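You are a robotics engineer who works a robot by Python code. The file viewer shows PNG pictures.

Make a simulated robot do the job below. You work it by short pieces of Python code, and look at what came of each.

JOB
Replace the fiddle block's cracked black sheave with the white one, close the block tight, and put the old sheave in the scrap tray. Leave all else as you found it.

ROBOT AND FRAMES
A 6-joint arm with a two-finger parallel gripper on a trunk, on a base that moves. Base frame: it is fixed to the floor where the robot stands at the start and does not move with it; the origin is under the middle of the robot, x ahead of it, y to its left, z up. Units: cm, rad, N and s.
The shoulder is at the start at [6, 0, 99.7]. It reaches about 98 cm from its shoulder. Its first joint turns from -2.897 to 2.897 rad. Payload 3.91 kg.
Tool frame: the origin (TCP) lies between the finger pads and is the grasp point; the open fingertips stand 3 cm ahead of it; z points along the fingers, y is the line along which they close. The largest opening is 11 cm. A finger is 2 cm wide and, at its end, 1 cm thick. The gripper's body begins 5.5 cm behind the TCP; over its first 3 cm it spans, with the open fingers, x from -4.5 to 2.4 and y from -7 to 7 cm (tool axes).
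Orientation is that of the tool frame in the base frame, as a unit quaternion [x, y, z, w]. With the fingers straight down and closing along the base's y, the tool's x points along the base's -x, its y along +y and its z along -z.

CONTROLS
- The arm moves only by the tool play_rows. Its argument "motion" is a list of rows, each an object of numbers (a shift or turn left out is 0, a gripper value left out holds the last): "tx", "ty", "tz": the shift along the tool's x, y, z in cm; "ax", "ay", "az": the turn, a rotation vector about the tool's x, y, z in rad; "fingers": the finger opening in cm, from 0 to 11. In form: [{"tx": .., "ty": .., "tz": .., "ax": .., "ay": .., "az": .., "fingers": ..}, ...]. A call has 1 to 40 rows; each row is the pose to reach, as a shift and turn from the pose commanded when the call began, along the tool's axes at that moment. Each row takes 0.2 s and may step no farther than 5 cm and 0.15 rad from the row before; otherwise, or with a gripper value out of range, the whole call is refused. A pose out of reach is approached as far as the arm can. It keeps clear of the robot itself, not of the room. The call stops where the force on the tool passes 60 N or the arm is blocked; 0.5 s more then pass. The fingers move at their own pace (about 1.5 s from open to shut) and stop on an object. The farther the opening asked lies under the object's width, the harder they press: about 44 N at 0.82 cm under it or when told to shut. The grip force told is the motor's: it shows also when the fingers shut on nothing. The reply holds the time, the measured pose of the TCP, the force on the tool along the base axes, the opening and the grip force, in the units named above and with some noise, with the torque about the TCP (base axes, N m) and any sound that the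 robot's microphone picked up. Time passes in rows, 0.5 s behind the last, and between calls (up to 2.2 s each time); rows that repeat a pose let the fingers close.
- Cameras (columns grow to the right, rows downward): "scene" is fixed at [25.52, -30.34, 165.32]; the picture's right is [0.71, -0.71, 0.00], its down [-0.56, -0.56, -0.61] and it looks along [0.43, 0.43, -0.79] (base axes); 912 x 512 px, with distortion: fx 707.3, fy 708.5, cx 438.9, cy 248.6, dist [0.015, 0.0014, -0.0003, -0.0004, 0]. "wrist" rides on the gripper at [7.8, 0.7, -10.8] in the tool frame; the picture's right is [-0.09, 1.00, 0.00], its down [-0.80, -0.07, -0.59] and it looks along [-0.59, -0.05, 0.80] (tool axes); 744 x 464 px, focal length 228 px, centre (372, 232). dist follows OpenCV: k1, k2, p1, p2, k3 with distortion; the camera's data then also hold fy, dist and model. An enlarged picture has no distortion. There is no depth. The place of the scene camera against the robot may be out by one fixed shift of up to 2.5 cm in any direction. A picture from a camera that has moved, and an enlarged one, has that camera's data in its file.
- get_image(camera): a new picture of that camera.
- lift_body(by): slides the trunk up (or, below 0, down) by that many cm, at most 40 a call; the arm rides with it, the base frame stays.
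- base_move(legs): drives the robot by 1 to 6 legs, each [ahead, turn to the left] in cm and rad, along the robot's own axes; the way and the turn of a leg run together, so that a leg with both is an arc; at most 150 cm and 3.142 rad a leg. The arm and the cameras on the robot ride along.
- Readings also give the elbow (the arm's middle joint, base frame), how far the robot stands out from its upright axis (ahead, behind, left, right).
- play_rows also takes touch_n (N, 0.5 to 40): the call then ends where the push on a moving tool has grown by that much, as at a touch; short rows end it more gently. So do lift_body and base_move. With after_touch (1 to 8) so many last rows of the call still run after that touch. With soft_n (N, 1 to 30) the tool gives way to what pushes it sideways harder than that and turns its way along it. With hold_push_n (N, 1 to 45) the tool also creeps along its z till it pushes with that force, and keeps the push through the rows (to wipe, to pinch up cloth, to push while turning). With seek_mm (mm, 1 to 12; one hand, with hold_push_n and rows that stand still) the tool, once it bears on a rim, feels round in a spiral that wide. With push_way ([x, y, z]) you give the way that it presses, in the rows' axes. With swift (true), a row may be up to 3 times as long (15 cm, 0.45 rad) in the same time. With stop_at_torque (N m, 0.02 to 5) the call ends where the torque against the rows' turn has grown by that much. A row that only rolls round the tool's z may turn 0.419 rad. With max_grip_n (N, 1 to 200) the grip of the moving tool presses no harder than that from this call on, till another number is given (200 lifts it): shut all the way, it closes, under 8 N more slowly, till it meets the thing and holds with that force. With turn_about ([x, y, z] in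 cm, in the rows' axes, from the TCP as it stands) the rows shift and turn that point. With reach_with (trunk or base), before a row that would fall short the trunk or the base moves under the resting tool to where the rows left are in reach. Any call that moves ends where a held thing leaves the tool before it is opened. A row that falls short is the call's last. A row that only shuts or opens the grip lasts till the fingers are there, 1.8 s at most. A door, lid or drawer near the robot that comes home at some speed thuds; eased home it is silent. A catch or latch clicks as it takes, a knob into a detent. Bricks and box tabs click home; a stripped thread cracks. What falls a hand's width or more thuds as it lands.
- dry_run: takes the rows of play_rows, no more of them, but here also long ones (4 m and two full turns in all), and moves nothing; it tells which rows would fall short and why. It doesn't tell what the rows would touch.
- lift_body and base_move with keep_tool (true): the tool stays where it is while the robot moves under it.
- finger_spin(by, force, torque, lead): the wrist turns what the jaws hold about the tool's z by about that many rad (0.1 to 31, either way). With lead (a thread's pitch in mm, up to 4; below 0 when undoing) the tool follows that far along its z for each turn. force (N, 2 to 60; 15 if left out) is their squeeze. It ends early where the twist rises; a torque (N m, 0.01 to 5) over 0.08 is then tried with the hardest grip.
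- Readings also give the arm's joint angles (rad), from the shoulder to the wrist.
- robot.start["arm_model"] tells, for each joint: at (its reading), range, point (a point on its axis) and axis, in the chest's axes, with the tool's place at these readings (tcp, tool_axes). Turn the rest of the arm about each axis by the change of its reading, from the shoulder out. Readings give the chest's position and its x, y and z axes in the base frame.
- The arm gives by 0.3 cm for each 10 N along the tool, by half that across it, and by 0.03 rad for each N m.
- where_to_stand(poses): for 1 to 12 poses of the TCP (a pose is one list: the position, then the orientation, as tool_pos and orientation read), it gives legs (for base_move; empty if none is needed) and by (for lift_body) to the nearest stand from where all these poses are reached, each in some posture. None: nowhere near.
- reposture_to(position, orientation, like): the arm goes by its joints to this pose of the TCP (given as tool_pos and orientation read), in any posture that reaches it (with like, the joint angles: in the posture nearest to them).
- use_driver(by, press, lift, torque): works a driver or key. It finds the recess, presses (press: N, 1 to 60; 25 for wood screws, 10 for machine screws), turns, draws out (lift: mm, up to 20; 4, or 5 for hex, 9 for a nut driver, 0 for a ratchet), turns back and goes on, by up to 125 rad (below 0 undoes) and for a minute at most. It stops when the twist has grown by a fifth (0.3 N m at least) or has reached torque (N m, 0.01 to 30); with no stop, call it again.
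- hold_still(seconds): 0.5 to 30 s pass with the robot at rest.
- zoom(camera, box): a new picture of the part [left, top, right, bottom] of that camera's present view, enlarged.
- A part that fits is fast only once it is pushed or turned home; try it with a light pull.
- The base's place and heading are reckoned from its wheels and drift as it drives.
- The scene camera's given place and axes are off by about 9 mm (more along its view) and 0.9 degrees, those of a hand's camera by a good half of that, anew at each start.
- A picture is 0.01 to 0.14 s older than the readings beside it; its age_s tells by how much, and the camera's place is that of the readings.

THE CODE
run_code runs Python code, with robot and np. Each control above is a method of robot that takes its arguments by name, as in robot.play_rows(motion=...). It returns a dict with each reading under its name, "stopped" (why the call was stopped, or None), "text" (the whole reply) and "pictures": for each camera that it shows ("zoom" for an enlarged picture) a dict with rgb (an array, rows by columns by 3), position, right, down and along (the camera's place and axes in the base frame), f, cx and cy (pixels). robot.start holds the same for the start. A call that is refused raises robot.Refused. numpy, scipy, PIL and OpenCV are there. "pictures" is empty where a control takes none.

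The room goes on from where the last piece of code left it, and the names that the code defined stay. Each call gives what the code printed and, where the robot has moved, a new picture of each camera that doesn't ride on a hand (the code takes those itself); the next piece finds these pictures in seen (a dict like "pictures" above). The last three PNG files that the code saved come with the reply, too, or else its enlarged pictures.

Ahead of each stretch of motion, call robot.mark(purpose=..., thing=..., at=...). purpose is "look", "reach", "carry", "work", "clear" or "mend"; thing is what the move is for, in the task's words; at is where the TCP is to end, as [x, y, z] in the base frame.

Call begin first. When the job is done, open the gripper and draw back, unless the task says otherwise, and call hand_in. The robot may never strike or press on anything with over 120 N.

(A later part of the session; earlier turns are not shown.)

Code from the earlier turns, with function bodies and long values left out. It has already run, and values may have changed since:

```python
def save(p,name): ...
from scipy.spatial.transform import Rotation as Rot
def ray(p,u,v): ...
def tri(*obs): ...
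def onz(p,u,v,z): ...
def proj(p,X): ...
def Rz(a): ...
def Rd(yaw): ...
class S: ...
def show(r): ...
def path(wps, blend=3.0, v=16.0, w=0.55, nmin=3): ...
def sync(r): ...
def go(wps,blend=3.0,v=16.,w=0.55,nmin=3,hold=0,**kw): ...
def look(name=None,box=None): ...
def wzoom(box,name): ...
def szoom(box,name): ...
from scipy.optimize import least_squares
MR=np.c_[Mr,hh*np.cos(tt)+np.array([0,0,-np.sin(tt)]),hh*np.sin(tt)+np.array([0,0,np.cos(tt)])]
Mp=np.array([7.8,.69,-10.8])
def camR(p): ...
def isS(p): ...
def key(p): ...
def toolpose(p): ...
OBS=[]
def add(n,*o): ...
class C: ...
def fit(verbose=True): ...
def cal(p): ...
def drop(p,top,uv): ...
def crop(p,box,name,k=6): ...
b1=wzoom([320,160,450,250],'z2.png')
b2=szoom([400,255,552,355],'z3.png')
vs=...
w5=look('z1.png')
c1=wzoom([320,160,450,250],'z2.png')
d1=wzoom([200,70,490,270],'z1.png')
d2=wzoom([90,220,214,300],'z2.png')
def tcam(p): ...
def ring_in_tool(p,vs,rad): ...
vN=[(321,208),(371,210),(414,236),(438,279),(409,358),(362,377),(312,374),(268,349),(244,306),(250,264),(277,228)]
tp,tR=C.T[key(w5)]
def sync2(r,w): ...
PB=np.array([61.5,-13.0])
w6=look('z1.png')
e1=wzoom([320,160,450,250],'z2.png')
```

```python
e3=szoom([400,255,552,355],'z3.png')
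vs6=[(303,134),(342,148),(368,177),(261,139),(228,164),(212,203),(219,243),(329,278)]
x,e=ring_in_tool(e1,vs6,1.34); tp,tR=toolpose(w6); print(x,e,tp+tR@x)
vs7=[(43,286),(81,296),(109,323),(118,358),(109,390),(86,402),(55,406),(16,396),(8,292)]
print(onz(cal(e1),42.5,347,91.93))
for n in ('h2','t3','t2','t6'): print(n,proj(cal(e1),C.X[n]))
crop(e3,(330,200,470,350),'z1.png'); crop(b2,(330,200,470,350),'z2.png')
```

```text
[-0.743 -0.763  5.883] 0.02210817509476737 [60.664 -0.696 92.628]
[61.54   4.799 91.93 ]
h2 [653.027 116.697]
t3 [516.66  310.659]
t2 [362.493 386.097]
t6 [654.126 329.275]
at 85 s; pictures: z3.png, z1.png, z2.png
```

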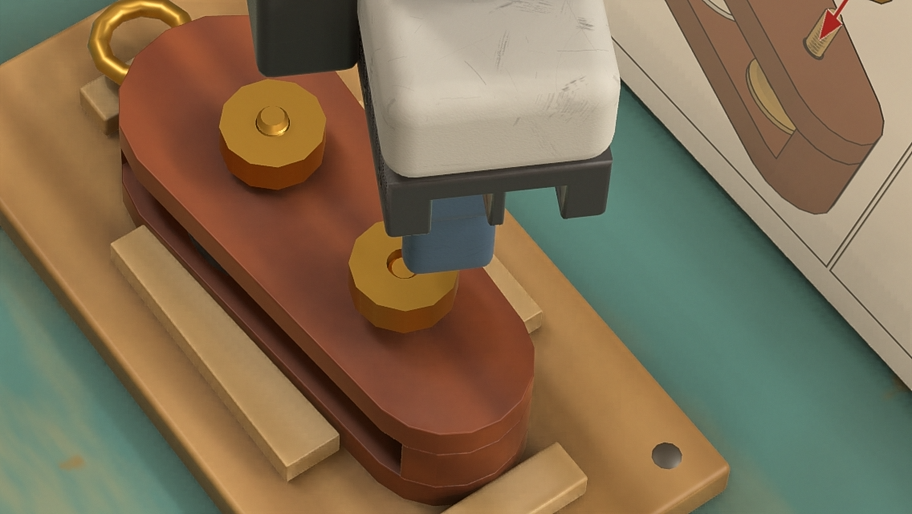

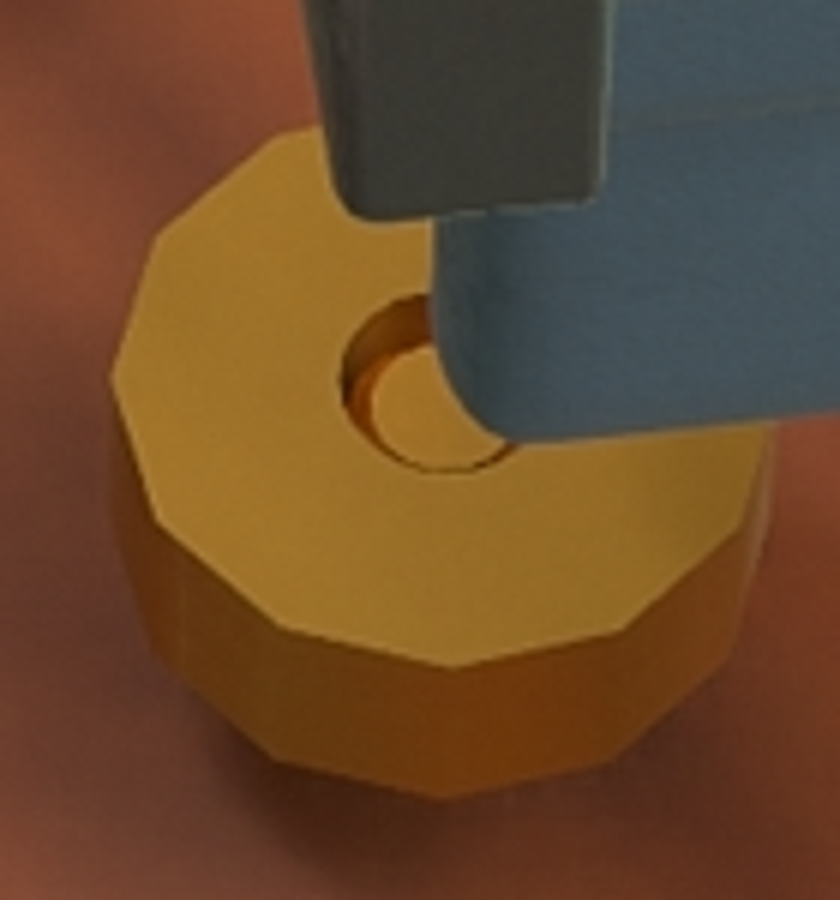

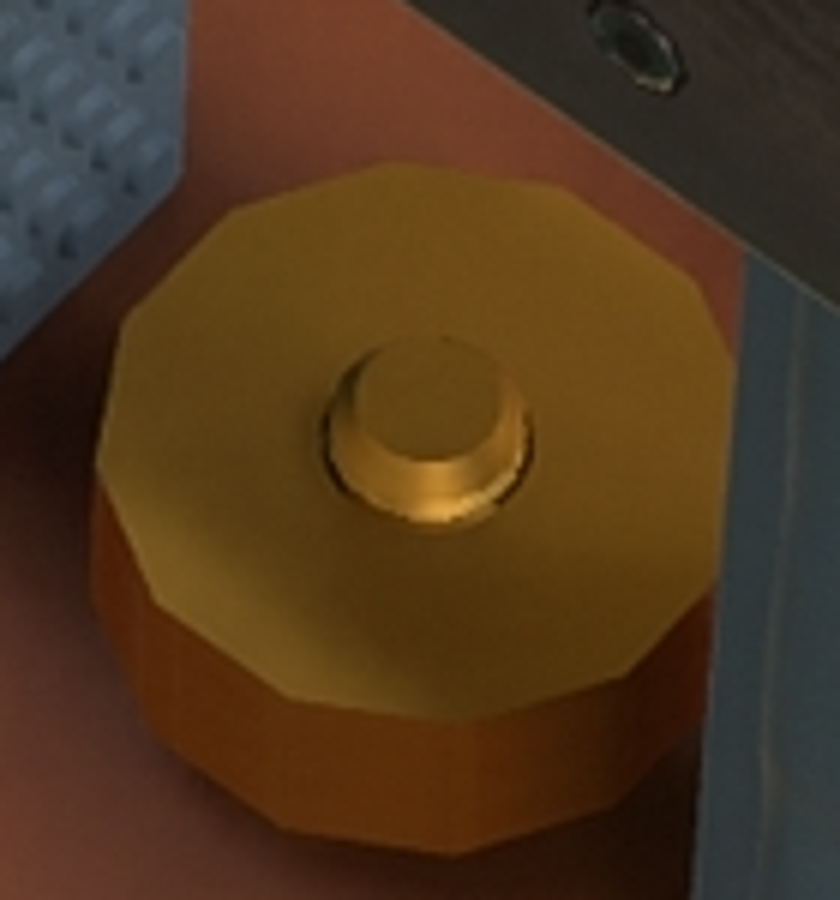

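```python
P=np.array([onz(cal(e3),330+u/6,200+v/6,92.4) for u,v in [(281,135),(158,236),(111,377),(158,520),(285,627),(453,667),(619,631),(738,527)]])
def circ(P):
    A=np.c_[2*P[:,:2],np.ones(len(P))]; s=np.linalg.lstsq(A,(P[:,:2]**2).sum(1),rcond=None)[0]; c=s[:2]; d=P[:,:2]-c
    return c,np.sqrt(s[2]+c@c),np.angle(np.exp(12j*np.arctan2(d[:,1],d[:,0])).mean())/12
c,rad,va=circ(P); print(c,rad,va)
def flat_yaw(va,near): y=va+np.pi/12; return y+np.round((near-y)/(np.pi/6))*np.pi/6
yaw=flat_yaw(va,2.2); print(yaw)
sync2(S.last,w6); S.f=4.0
tgt=[60.60,-0.62,94.3]
robot.mark(purpose='mend',thing="the fiddle block's first nut",at=tgt)
r=go([([60.6,-0.62,97.3],Rd(yaw),4.0),(tgt,Rd(yaw),4.0)],blend=1,v=3.5)
w7=look()
e1=wzoom([320,160,450,250],'z2.png')
e2=szoom([400,255,552,355],'z3.png')
print(toolpose(w7))
```

```text
[60.669 -0.616] 1.3436609726318678 0.2416404760783364
2.0742361906723823
{'stopped': None, 'clock': 87.2, 'tool_pos': [60.63, -0.56, 94.13], 'orientation': [0.862, -0.507, 0.002, 0.0], 'wrist_force': [0.6, -0.4, 0.0], 'wrist_torque': [-0.03, 0.01, -0.01], 'gripper_width': 4.0, 'grasp_force': 0.0, 'joint angles': [0.009, 0.49, 0.0, 1.698, -0.002, 0.953, -2.084], 'chest position': [0.05, -0.03, 99.82]}
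cmd [60.6  -0.62 94.3 ]
(array([60.556, -0.568, 94.374]), array([[ 0.485, -0.875,  0.002],
       [-0.875, -0.485, -0.004],
       [ 0.005,  0.   , -1.   ]]))
at 87 s; pictures: scene, z2.png, z3.png
```

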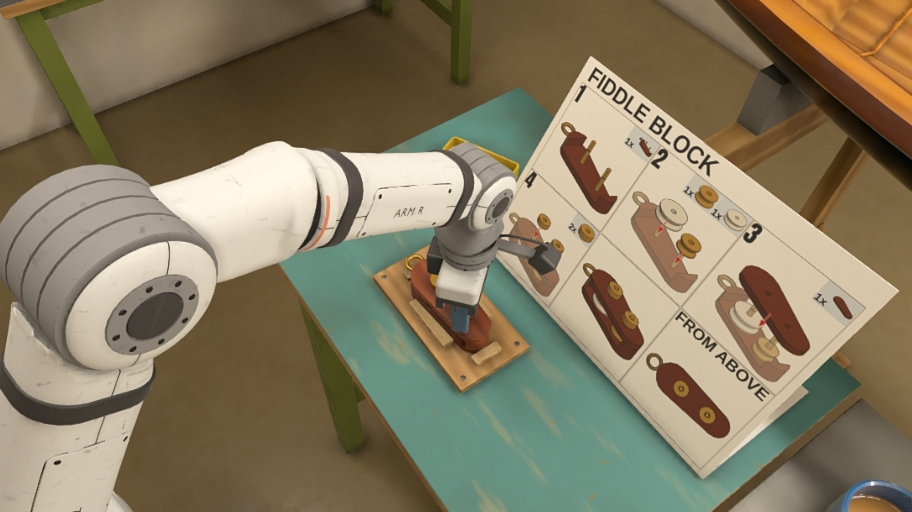

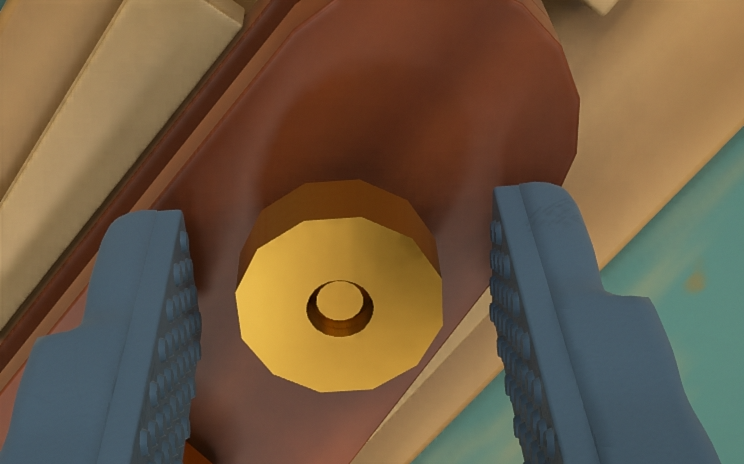

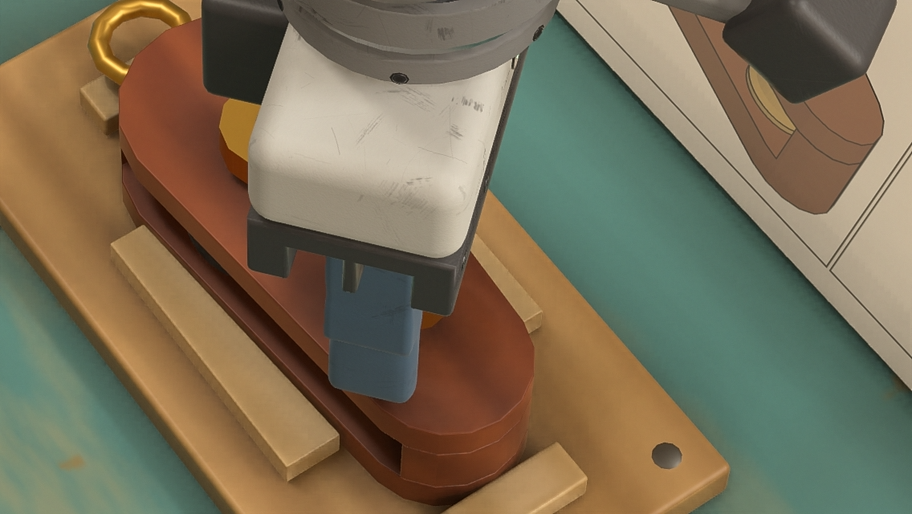

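```python
def grip(f,n=None):
    kw={} if n is None else dict(max_grip_n=n)
    r=robot.play_rows(motion=[dict(fingers=f)],**kw); S.f=f; S.last=r; show(r); return r
grip(0,25)
robot.mark(purpose='carry',thing="the fiddle block's first nut",at=[*PB,89.3])
r=go([(S.p+[0,0,0.15],Rd(yaw+0.15),None),(S.p+[0,0,2.0],Rd(yaw+0.35),None)],blend=0.1,v=1.5,touch_n=8)
w8=look()
e1=wzoom([320,160,450,250],'z2.png')
e2=szoom([400,255,552,355],'z3.png')
print(toolpose(w8))
```

```text
{'stopped': None, 'clock': 88.4, 'tool_pos': [60.66, -0.56, 94.17], 'orientation': [0.862, -0.507, 0.0, 0.001], 'wrist_force': [-0.6, 0.1, 0.4], 'wrist_torque': [0.02, -0.01, 0.01], 'gripper_width': 2.51, 'grasp_force': 25.8, 'joint angles': [0.009, 0.492, 0.0, 1.695, -0.002, 0.955, -2.084], 'chest position': [0.04, -0.03, 99.82]}
{'stopped': None, 'clock': 90.7, 'tool_pos': [60.43, -0.57, 96.39], 'orientation': [0.936, -0.351, 0.001, 0.001], 'wrist_force': [0.0, 0.1, -0.9], 'wrist_torque': [-0.03, 0.03, -0.02], 'gripper_width': 2.56, 'grasp_force': 26.1, 'joint angles': [0.007, 0.468, 0.0, 1.674, -0.002, 1.002, -2.431], 'chest position': [0.05, -0.03, 99.82]}
cmd [60.6  -0.62 96.3 ]
(array([60.489, -0.521, 96.309]), array([[ 0.754, -0.657,  0.002],
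       [-0.657, -0.754, -0.002],
       [ 0.003,  0.001, -1.   ]]))
at 91 s; pictures: scene, z2.png, z3.png
```

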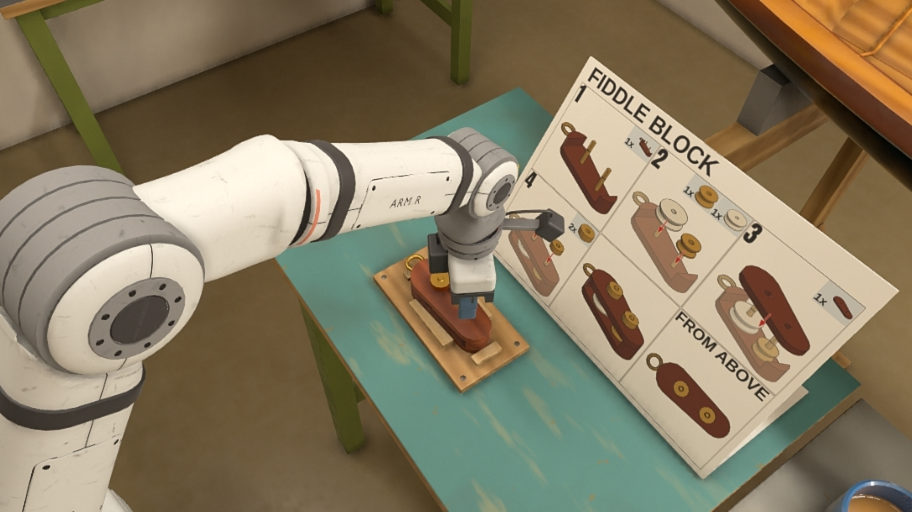

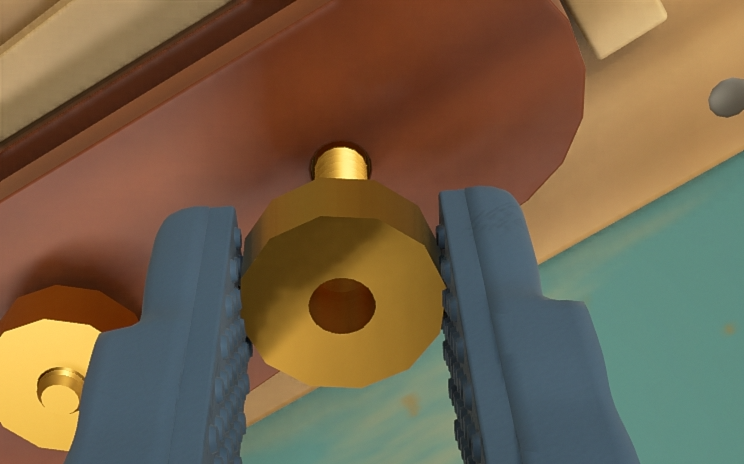

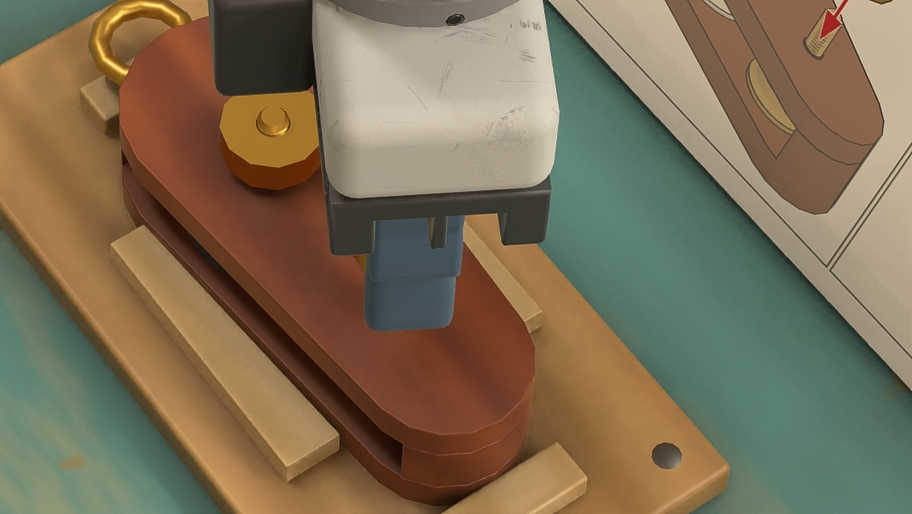

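```python
r=go([(S.p+[0,-0.3,1.2],Rd(2.35),None),([61.2,-10.5,96.5],Rd(1.35),None),([*PB,93.5],Rd(1.15),None),([*PB,90.0],Rd(1.15),None)],blend=[1,3,2],v=10,w=0.62)
e2=szoom([460,320,612,420],'z3.png')
r=go([([*PB,88.6],None,None)],v=1.0,touch_n=3)
w9=look()
e1=wzoom([320,160,450,250],'z2.png')
e2=szoom([460,320,612,420],'z1.png')
print(toolpose(w9))
```

```text
{'stopped': None, 'clock': 94.2, 'tool_pos': [61.63, -12.82, 89.89], 'orientation': [-0.546, 0.838, -0.001, 0.001], 'wrist_force': [0.0, -0.1, -0.8], 'wrist_torque': [0.03, 0.01, 0.02], 'gripper_width': 2.56, 'grasp_force': 26.1, 'joint angles': [0.229, 0.599, 0.0, 1.641, -0.002, 0.899, -1.381], 'chest position': [0.04, -0.03, 99.82]}
cmd [ 61.5 -13.   90. ]
STOP clock: 96.3
tool_pos: [61.72, -12.86, 89.0]
orientation: [-0.546, 0.838, -0.001, 0.001]
wrist_force: [-0.1, 0.1, 1.0]
wrist_torque: [0.03, -0.01, 0.01]
gripper_width: 2.56
grasp_force: 26.5
joint angles: [0.227, 0.613, 0.0, 1.649, 0.0, 0.88, -1.381]
elbow: [31.63, -5.75, 130.05]
joints allow a turn about the tool's z of: [4.363, -1.571]
trunk travel left (down, up): [-42.2, 18.8]
robot x, y, heading: [-0.28, -0.14, 0.004]
stands out: [67.7, 26.0, 26.3, 26.3]
chest position: [0.04, -0.03, 99.82]
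chest axes: [[1.0, 0.0001, -0.0001], [-0.0001, 1.0, 0.0], [0.0001, 0.0, 1.0]]
stopped in row 8: the force on the tool changed by as much as was asked; the commanded pose now lies on the row's line, as far along as the tool got
{'stopped': "stopped in row 8: the force on the tool changed by as much as was asked; the commanded pose now lies on the row's line, as far along as the tool got", 'clock': 96.3, 'tool_pos': [61.72, -12.86, 89.0], 'orientation': [-0.546, 0.838, -0.001, 0.001], 'wrist_force': [-0.1, 0.1, 1.0], 'wrist_torque': [0.03, -0.01, 0.01], 'gripper_width': 2.56, 'grasp_force': 26.5, 'joint angles': [0.227, 0.613, 0.0, 1.649, 0.0, 0.88, -1.381], 'chest position': [0.04, -0.03, 99.82]}
cmd [ 61.72 -12.86  89.  ]
(array([ 61.483, -12.926,  89.057]), array([[-0.407, -0.913, -0.001],
       [-0.913,  0.407, -0.003],
       [ 0.003,  0.   , -1.   ]]))
at 96 s; pictures: scene, z3.png, z2.png, z1.png
```

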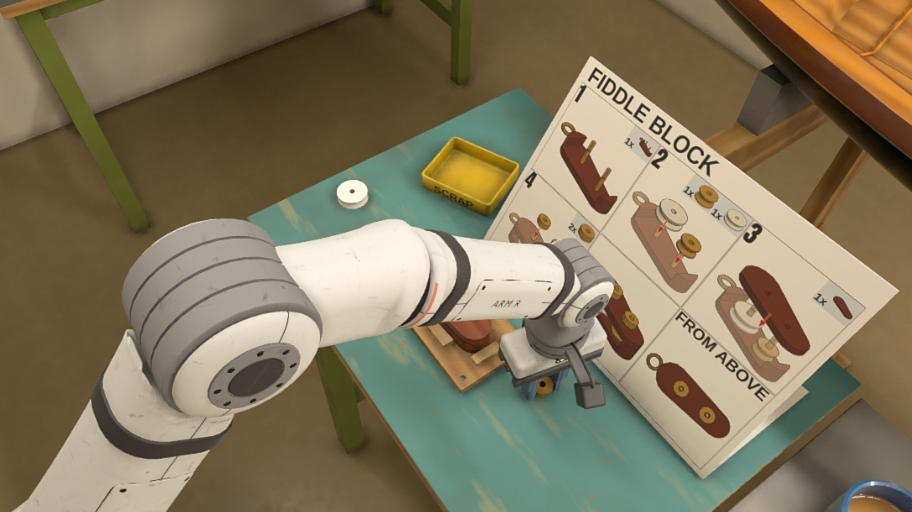

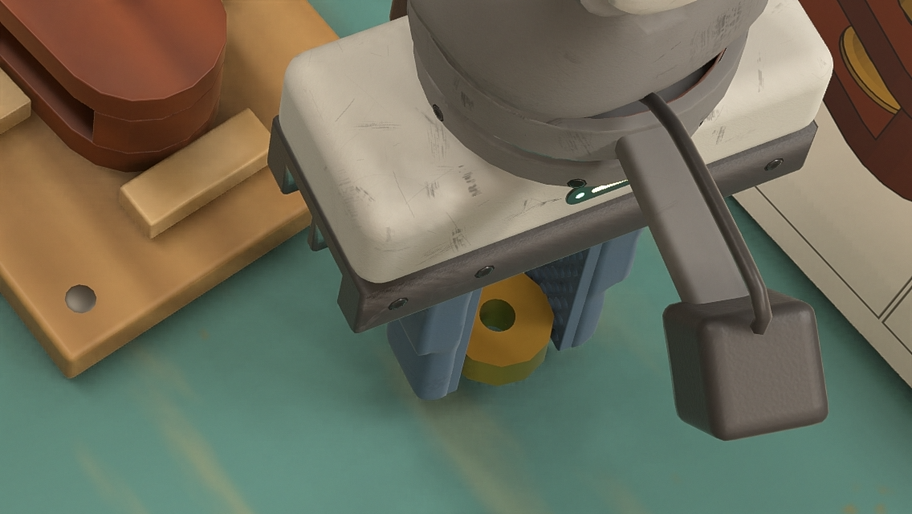

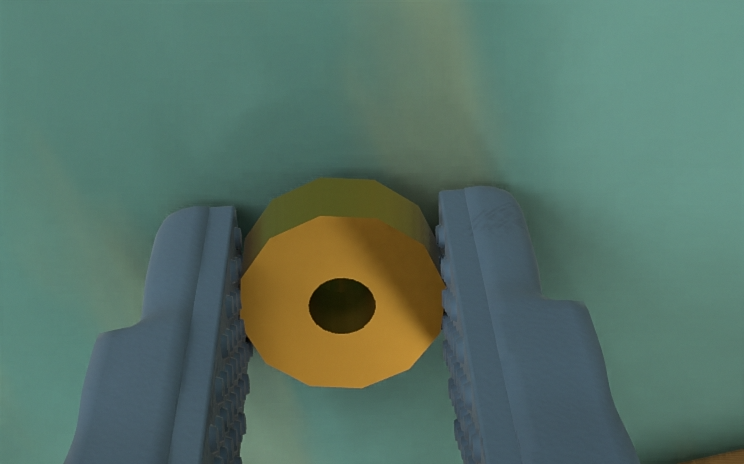

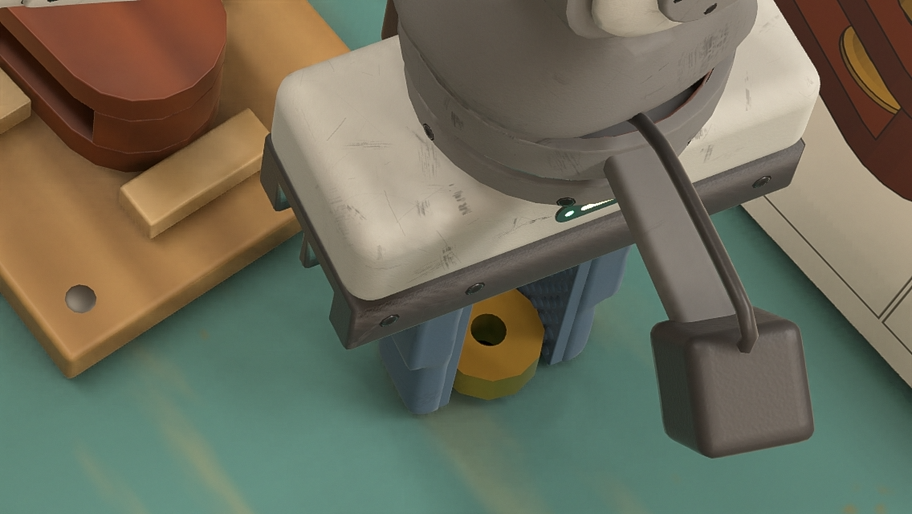

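```python
S.p=np.array([*PB,89.03]); S.R=Rd(1.15); parkB=(S.p.copy(),1.15)
def go(wps,blend=3.0,v=16.,w=0.55,nmin=3,hold=0,pre=None,**kw):
    if pre is not None: S.f=pre
    rows,p,R,f=path(wps,blend,v,w,nmin)
    if all(a[2] is None for a in wps) and pre is None:
        for x in rows: x.pop('fingers')
    rows+= [dict(rows[-1]) for _ in range(hold)]
    if pre is not None: rows=[dict(tx=0,ty=0,tz=0,ax=0,ay=0,az=0,fingers=pre)]+rows
    r=robot.play_rows(motion=rows,**kw); S.last=r
    if r['stopped']:
        if "row's line" in r['stopped']:
            Q=np.array([[0]*6]+[[x[k] for k in ('tx','ty','tz','ax','ay','az')] for x in rows],float)
            u=np.linspace(0,len(Q)-1,2000); D=np.array([np.interp(u,np.arange(len(Q)),Q[:,k]) for k in range(6)]).T
            j=np.argmin(np.linalg.norm(D[:,:3]-S.R.T@(np.array(r['tool_pos'])-S.p),axis=1))
            S.p,S.R=S.p+S.R@D[j,:3],S.R@Rot.from_rotvec(D[j,3:]).as_matrix()
        else: sync(r)
        S.f=f
    else: S.p,S.R,S.f=p,R,f
    show(r); print('cmd',S.p)
    ex=[l for l in r['text'].split('\n') if any(k in l for k in ('sound','heard','mean','short'))]
    if ex: print(ex)
    return r
P=np.array([onz(cal(e3),u,v,91.92) for u,v in [(269,80),(296,84),(317,99),(327,121),(322,143),(304,160),(277,168),(249,163),(228,147),(219,125),(224,103),(242,87)]])
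c,rad,va=circ(P); print(c,rad,va)
NA=c+[-0.03,0]; yawA=flat_yaw(va,0.0)
robot.mark(purpose='clear',thing="the fiddle block's first nut",at=[*PB,92])
grip(4.0)
robot.mark(purpose='reach',thing="the fiddle block's second nut",at=[*NA,93.8])
r=go([([*PB,97.5],Rd(1.15),None),([*NA,97.8],Rd(yawA),None),([*NA,93.8],Rd(yawA),None)],blend=[4.5,2],v=12,w=0.62)
w10=look('z1.png')
e1=wzoom([320,160,450,250],'z2.png')
e2=szoom([430,280,600,420],'z3.png')
print(toolpose(w10))
```

```text
[61.606  4.756] 1.343937089973895 -0.20394666969523687
{'stopped': None, 'clock': 96.8, 'tool_pos': [61.74, -12.86, 88.97], 'orientation': [-0.546, 0.838, -0.001, 0.0], 'wrist_force': [-0.4, -0.4, -0.3], 'wrist_torque': [-0.04, -0.02, 0.0], 'gripper_width': 4.06, 'grasp_force': 0.2, 'joint angles': [0.227, 0.613, 0.0, 1.648, 0.0, 0.88, -1.381], 'chest position': [0.05, -0.03, 99.82]}
{'stopped': None, 'clock': 100.2, 'tool_pos': [61.46, 4.85, 94.02], 'orientation': [-0.03, 1.0, -0.001, -0.001], 'wrist_force': [-0.1, -0.2, -0.6], 'wrist_torque': [-0.02, -0.06, -0.03], 'gripper_width': 4.06, 'grasp_force': 0.1, 'joint angles': [-0.089, 0.522, 0.0, 1.658, -0.003, 0.963, 0.031], 'chest position': [0.06, -0.03, 99.82]}
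cmd [61.576  4.756 93.8  ]
(array([61.467,  4.835, 93.807]), array([[-0.998, -0.058, -0.006],
       [-0.058,  0.998, -0.001],
       [ 0.006, -0.001, -1.   ]]))
at 100 s; pictures: scene, z1.png, z2.png, z3.png
```

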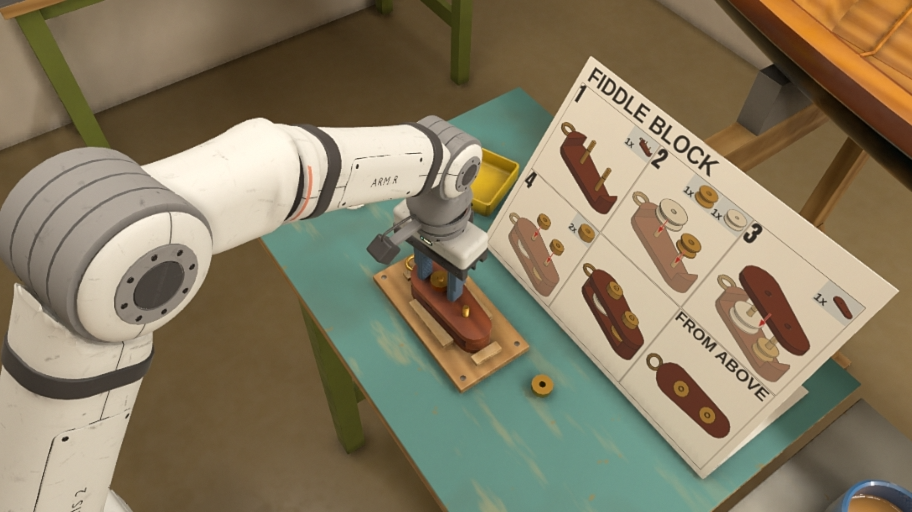

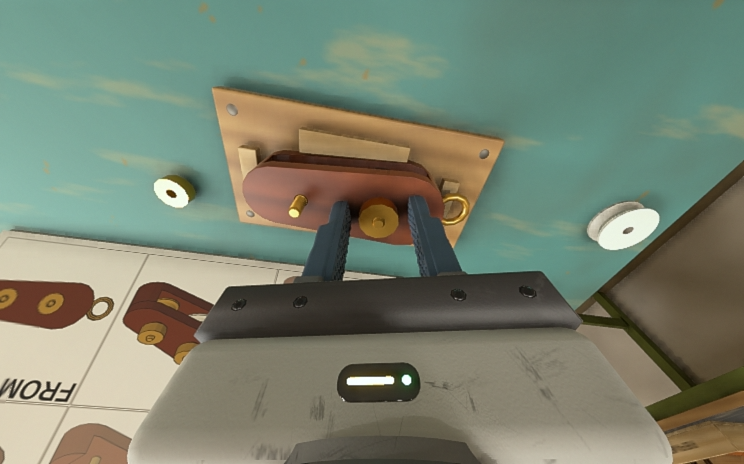

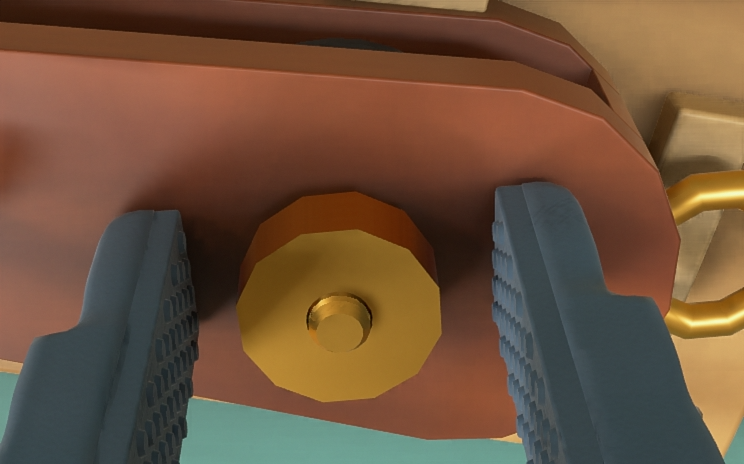

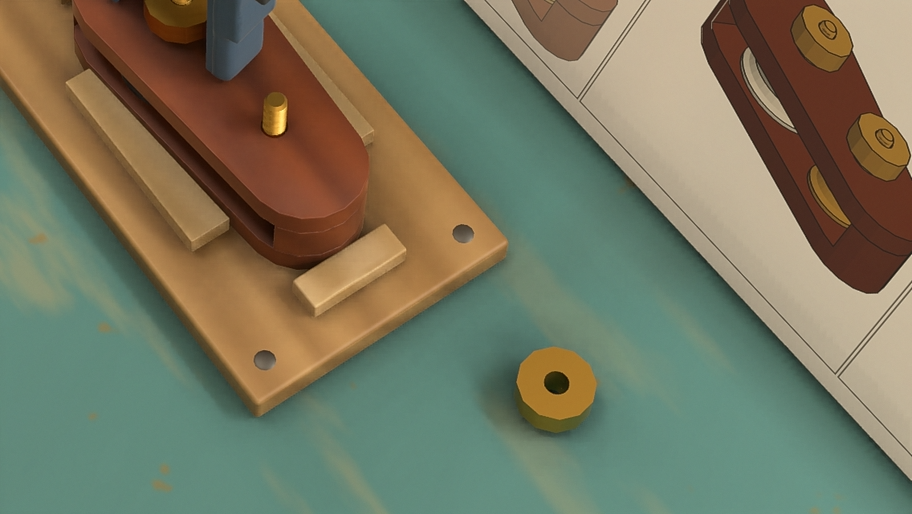

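```python
scB=e2
vs=[(360,230),(406,249),(438,288),(441,333),(417,374),(373,399),(323,402),(275,383),(245,346),(237,301),(256,260),(302,234)]
x,e=ring_in_tool(e1,vs,1.34); print(x,e,onz(tcam(e1),339,318.5,1.93))
d=S.R@np.array([-0.17,-0.04,0.05]); print(d)
robot.mark(purpose='work',thing="the fiddle block's second nut",at=list(S.p+d+[0,0,0.8]))
r=go([(S.p+d,None,2.0)],nmin=3,max_grip_n=25)
r=robot.finger_spin(by=-31,force=25,torque=1.0,lead=-1.0); S.last=r; print(r['text'])
w11=look('z1.png')
c1=wzoom([320,160,450,250],'z2.png')
c2=szoom([385,235,537,335],'z3.png')
print(toolpose(w11))
```

```text
[-0.205 -0.046  1.859] 0.037938652330657296 [-0.23  -0.054  1.93 ]
[ 0.172 -0.03  -0.05 ]
{'stopped': None, 'clock': 101.8, 'tool_pos': [61.83, 4.79, 93.85], 'orientation': [-0.03, 1.0, 0.001, 0.0], 'wrist_force': [-0.1, -0.3, 3.7], 'wrist_torque': [-0.02, 0.03, 0.04], 'gripper_width': 2.53, 'grasp_force': 25.4, 'joint angles': [-0.087, 0.525, 0.0, 1.653, 0.002, 0.963, 0.024], 'chest position': [0.02, -0.03, 99.82]}
cmd [61.748  4.726 93.75 ]
clock: 163.4
tool_pos: [61.63, 4.97, 94.97]
orientation: [0.974, -0.226, 0.0, 0.002]
wrist_force: [0.3, -1.0, 0.5]
wrist_torque: [0.0, -0.03, -0.03]
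gripper_width: 2.41
grasp_force: 25.0
joint angles: [-0.091, 0.513, 0.0, 1.644, -0.003, 0.986, -2.595]
elbow: [28.87, 2.18, 132.62]
trunk travel left (down, up): [-42.2, 18.8]
robot x, y, heading: [-0.28, -0.14, 0.004]
stands out: [71.0, 26.0, 26.3, 26.3]
chest position: [0.05, -0.03, 99.82]
chest axes: [[1.0, 0.0001, -0.0002], [-0.0001, 1.0, 0.0], [0.0002, 0.0, 1.0]]
fingers rolled: -27.751
strokes: 10
stopped: it has come off its thread and is still held
(array([61.53 ,  4.903, 94.941]), array([[ 0.899, -0.438,  0.001],
       [-0.438, -0.899, -0.003],
       [ 0.002,  0.003, -1.   ]]))
at 163 s; pictures: scene, z1.png, z2.png, z3.png
```

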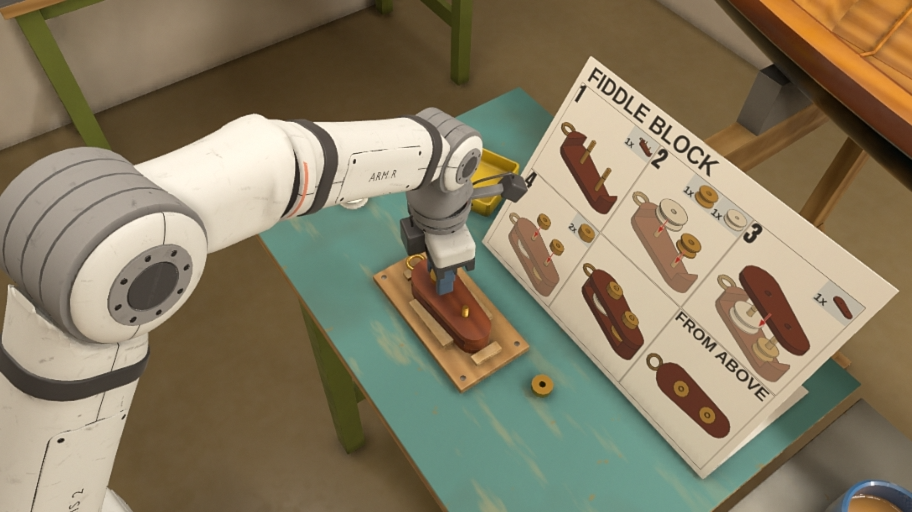

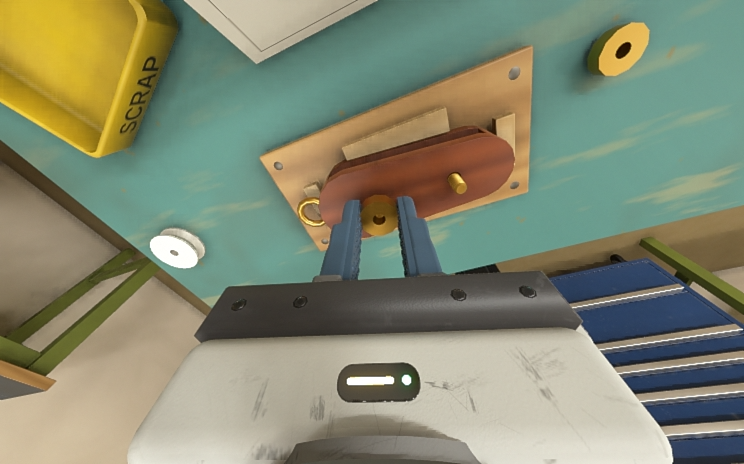

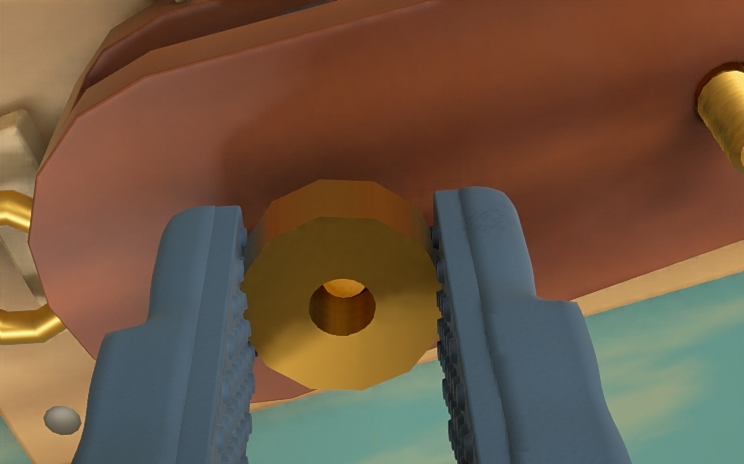

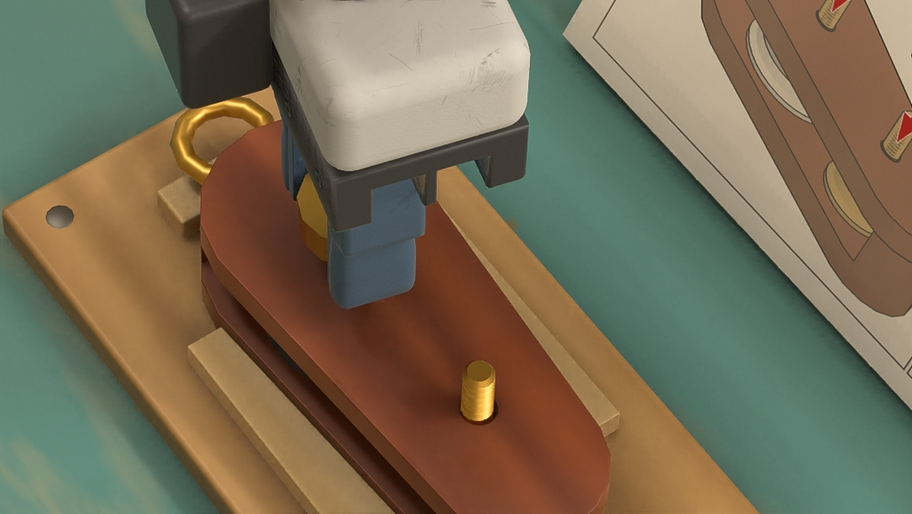

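```python
sync2(S.last,w11); S.f=0
PA=np.array([59.5,19.5])
robot.mark(purpose='carry',thing="the fiddle block's second nut",at=[*PA,89.3])
r=go([(S.p+[0,0,1.5],Rz(0.15)@S.R,None)],v=1.5,touch_n=8)
w12=look()
e1=wzoom([320,160,450,250],'z2.png')
e2=szoom([385,235,537,335],'z3.png')
print(toolpose(w12))
```

```text
{'stopped': None, 'clock': 165.3, 'tool_pos': [61.64, 4.89, 96.43], 'orientation': [0.988, -0.151, 0.0, 0.002], 'wrist_force': [1.6, -1.2, 0.1], 'wrist_torque': [-0.03, 0.03, -0.01], 'gripper_width': 2.41, 'grasp_force': 26.2, 'joint angles': [-0.089, 0.496, 0.0, 1.625, -0.003, 1.023, -2.749], 'chest position': [0.05, -0.03, 99.82]}
cmd [61.58   4.936 96.456]
(array([61.516,  4.809, 96.421]), array([[ 0.955, -0.298,  0.001],
       [-0.298, -0.955, -0.005],
       [ 0.002,  0.005, -1.   ]]))
at 165 s; pictures: scene, z2.png, z3.png
```

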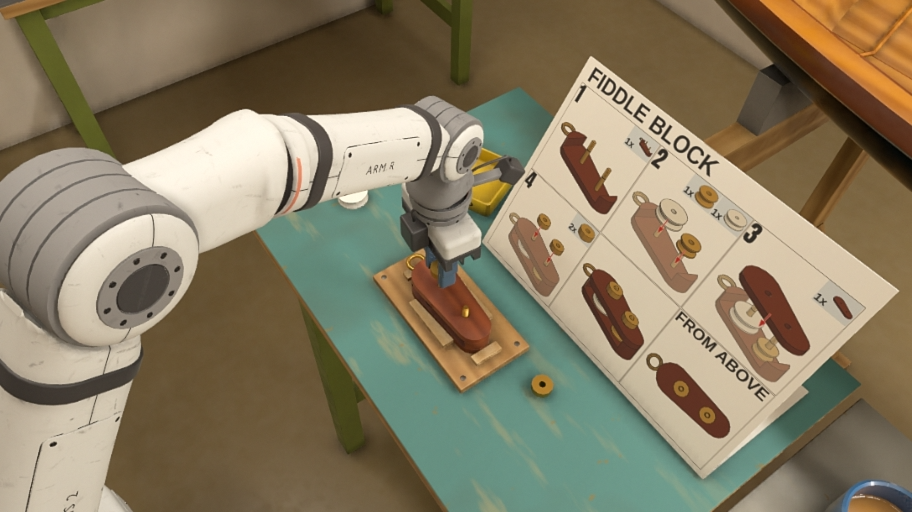

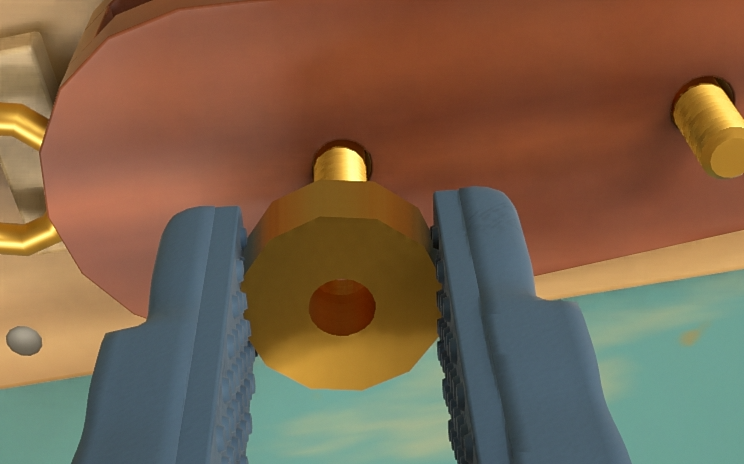

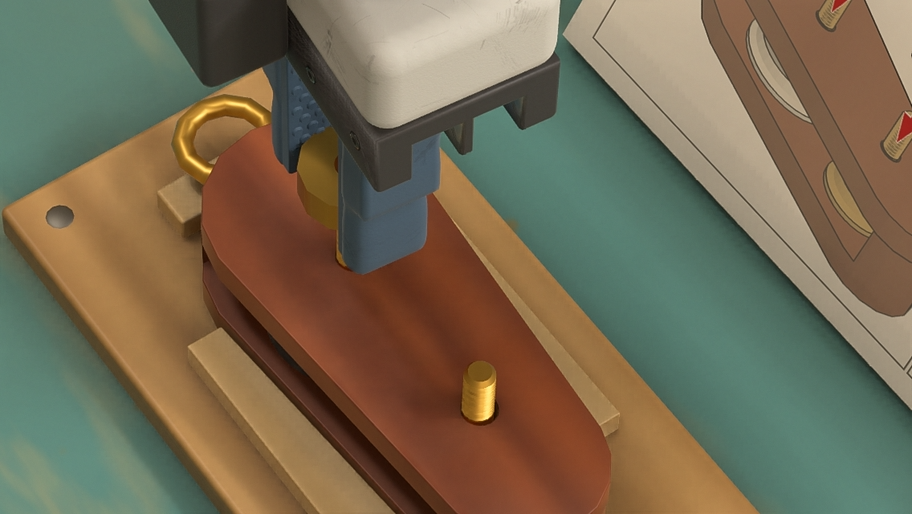

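```python
r=go([(S.p+[0,0.3,1.2],Rd(2.75),None),([59.8,17,96.5],Rd(1.6),None),([*PA,93.5],Rd(1.4),None),([*PA,89.8],Rd(1.4),None)],blend=[1,3,2],v=10,w=0.62)
r=go([([*PA,88.7],None,None)],v=1.0,touch_n=3)
w13=look('z1.png')
e1=wzoom([320,160,450,250],'z2.png')
scK=szoom([385,235,537,365],'z3.png')
print(toolpose(w13))
```

```text
{'stopped': None, 'clock': 168.9, 'tool_pos': [59.42, 19.35, 89.72], 'orientation': [-0.647, 0.763, -0.001, 0.001], 'wrist_force': [0.2, -0.2, 0.0], 'wrist_torque': [0.01, -0.07, 0.0], 'gripper_width': 2.41, 'grasp_force': 26.1, 'joint angles': [-0.347, 0.597, 0.0, 1.656, 0.0, 0.887, -1.058], 'chest position': [0.05, -0.03, 99.82]}
cmd [59.5 19.5 89.8]
{'stopped': "stopped in row 7: the force on the tool changed by as much as was asked; the commanded pose now lies on the row's line, as far along as the tool got", 'clock': 170.8, 'tool_pos': [59.5, 19.45, 89.03], 'orientation': [-0.647, 0.763, -0.001, 0.002], 'wrist_force': [0.5, 0.2, 1.6], 'wrist_torque': [-0.01, 0.0, 0.02], 'gripper_width': 2.41, 'grasp_force': 25.8, 'joint angles': [-0.349, 0.609, 0.0, 1.655, -0.002, 0.874, -1.058], 'chest position': [0.04, -0.03, 99.82]}
cmd [59.5  19.5  89.03]
(array([59.364, 19.49 , 89.052]), array([[-0.163, -0.987,  0.004],
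       [-0.987,  0.163, -0.002],
       [ 0.001, -0.004, -1.   ]]))
at 171 s; pictures: scene, z1.png, z2.png, z3.png
```

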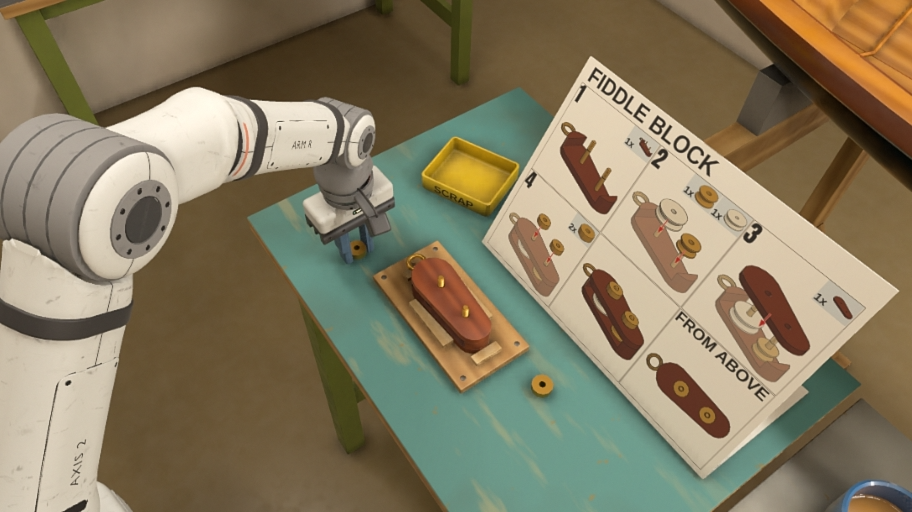

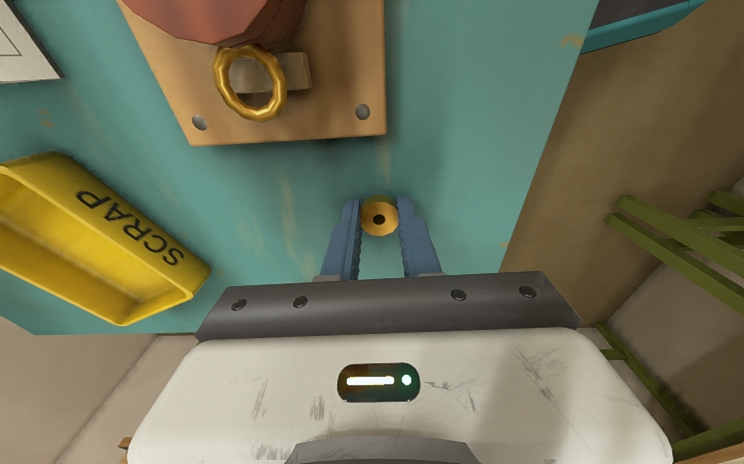

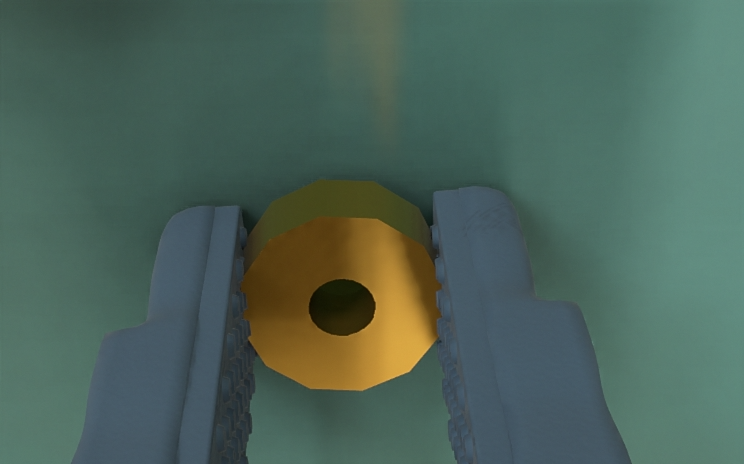

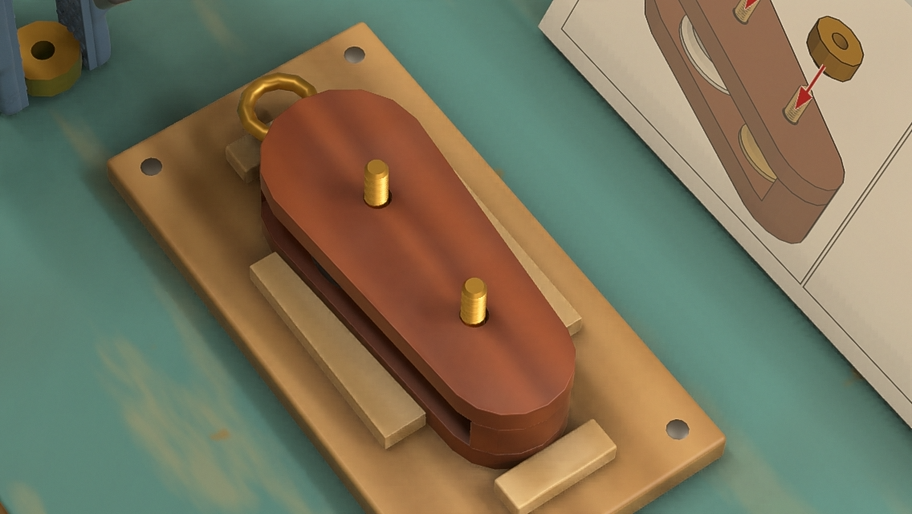

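```python
parkA=(S.p.copy(),1.4)
pA=onz(cal(scK),376.5,167,92.17); pB=onz(cal(scK),474.5,286,92.17); hA=onz(cal(scK),377.5,197,90.6); hB=onz(cal(scK),474.5,315,90.6)
print(pA,pB,hA,hB)
ax=(pA-pB)[:2]; ax/=np.linalg.norm(ax); nx=np.array([ax[1],-ax[0]]); yb=np.arctan2(-ax[0],ax[1]); print(yb)
mid=(pA+pB)[:2]/2
for uv in [(280,206),(262,180),(261,150),(275,119),(300,99),(330,90),(360,90),(392,101),(419,121),(567,329),(576,353),(573,375),(561,394),(527,413),(502,414),(476,408),(455,394)]:
    q=onz(cal(scK),*uv,90.6)[:2]-mid; print(np.round([q@ax,q@nx],2),end=' ')
GC=mid+0.0*ax; yawC=yb+np.pi/2
robot.mark(purpose='clear',thing="the fiddle block's second nut",at=[*PA,92])
grip(4.2)
robot.mark(purpose='reach',thing="the fiddle block's top cheek",at=[*GC,92.7])
r=go([([*PA,97.5],Rd(1.4),6.0),([*GC,97.8],Rd(yawC),7.2),([*GC,92.7],Rd(yawC),7.2)],blend=[4.5,2],v=12,w=0.62)
w14=look('z1.png')
g1=wzoom([290,120,480,290],'z2.png')
g2=szoom([320,215,540,375],'z3.png')
print(toolpose(w14))
```

```text
[61.712  4.776 92.17 ] [60.63  -0.605 92.17 ] [61.66   4.675 90.6  ] [60.593 -0.704 90.6  ]
-0.198526503529497
[ 4.13 -2.88] [ 5.33 -2.81] [ 6.36 -2.18] [ 7.17 -1.11] [7.39 0.04] [7.14 1.09] [6.57 1.93] [5.59 2.56] [4.4  2.84] [-4.92  2.12] [-5.79  1.82] [-6.38  1.27] [-6.72  0.55] [-6.67 -0.73] [-6.27 -1.39] [-5.64 -1.94] [-4.86 -2.19] {'stopped': None, 'clock': 171.6, 'tool_pos': [59.51, 19.45, 89.0], 'orientation': [-0.647, 0.763, -0.002, 0.001], 'wrist_force': [0.6, 0.3, -1.1], 'wrist_torque': [-0.01, -0.01, -0.04], 'gripper_width': 4.21, 'grasp_force': 0.0, 'joint angles': [-0.349, 0.609, 0.0, 1.655, -0.002, 0.874, -1.058], 'chest position': [0.05, -0.03, 99.82]}
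{'stopped': None, 'clock': 174.9, 'tool_pos': [61.16, 2.07, 92.75], 'orientation': [-0.635, 0.773, 0.002, 0.001], 'wrist_force': [0.4, -0.3, 0.0], 'wrist_torque': [0.0, -0.01, 0.0], 'gripper_width': 7.12, 'grasp_force': 0.2, 'joint angles': [-0.035, 0.527, 0.0, 1.686, 0.005, 0.93, -1.342], 'chest position': [0.04, -0.03, 99.82]}
cmd [61.171  2.086 92.7  ]
(array([61.257,  2.109, 92.723]), array([[-0.193, -0.981, -0.002],
       [-0.981,  0.193,  0.001],
       [-0.001,  0.002, -1.   ]]))
at 175 s; pictures: scene, z1.png, z2.png, z3.png
```

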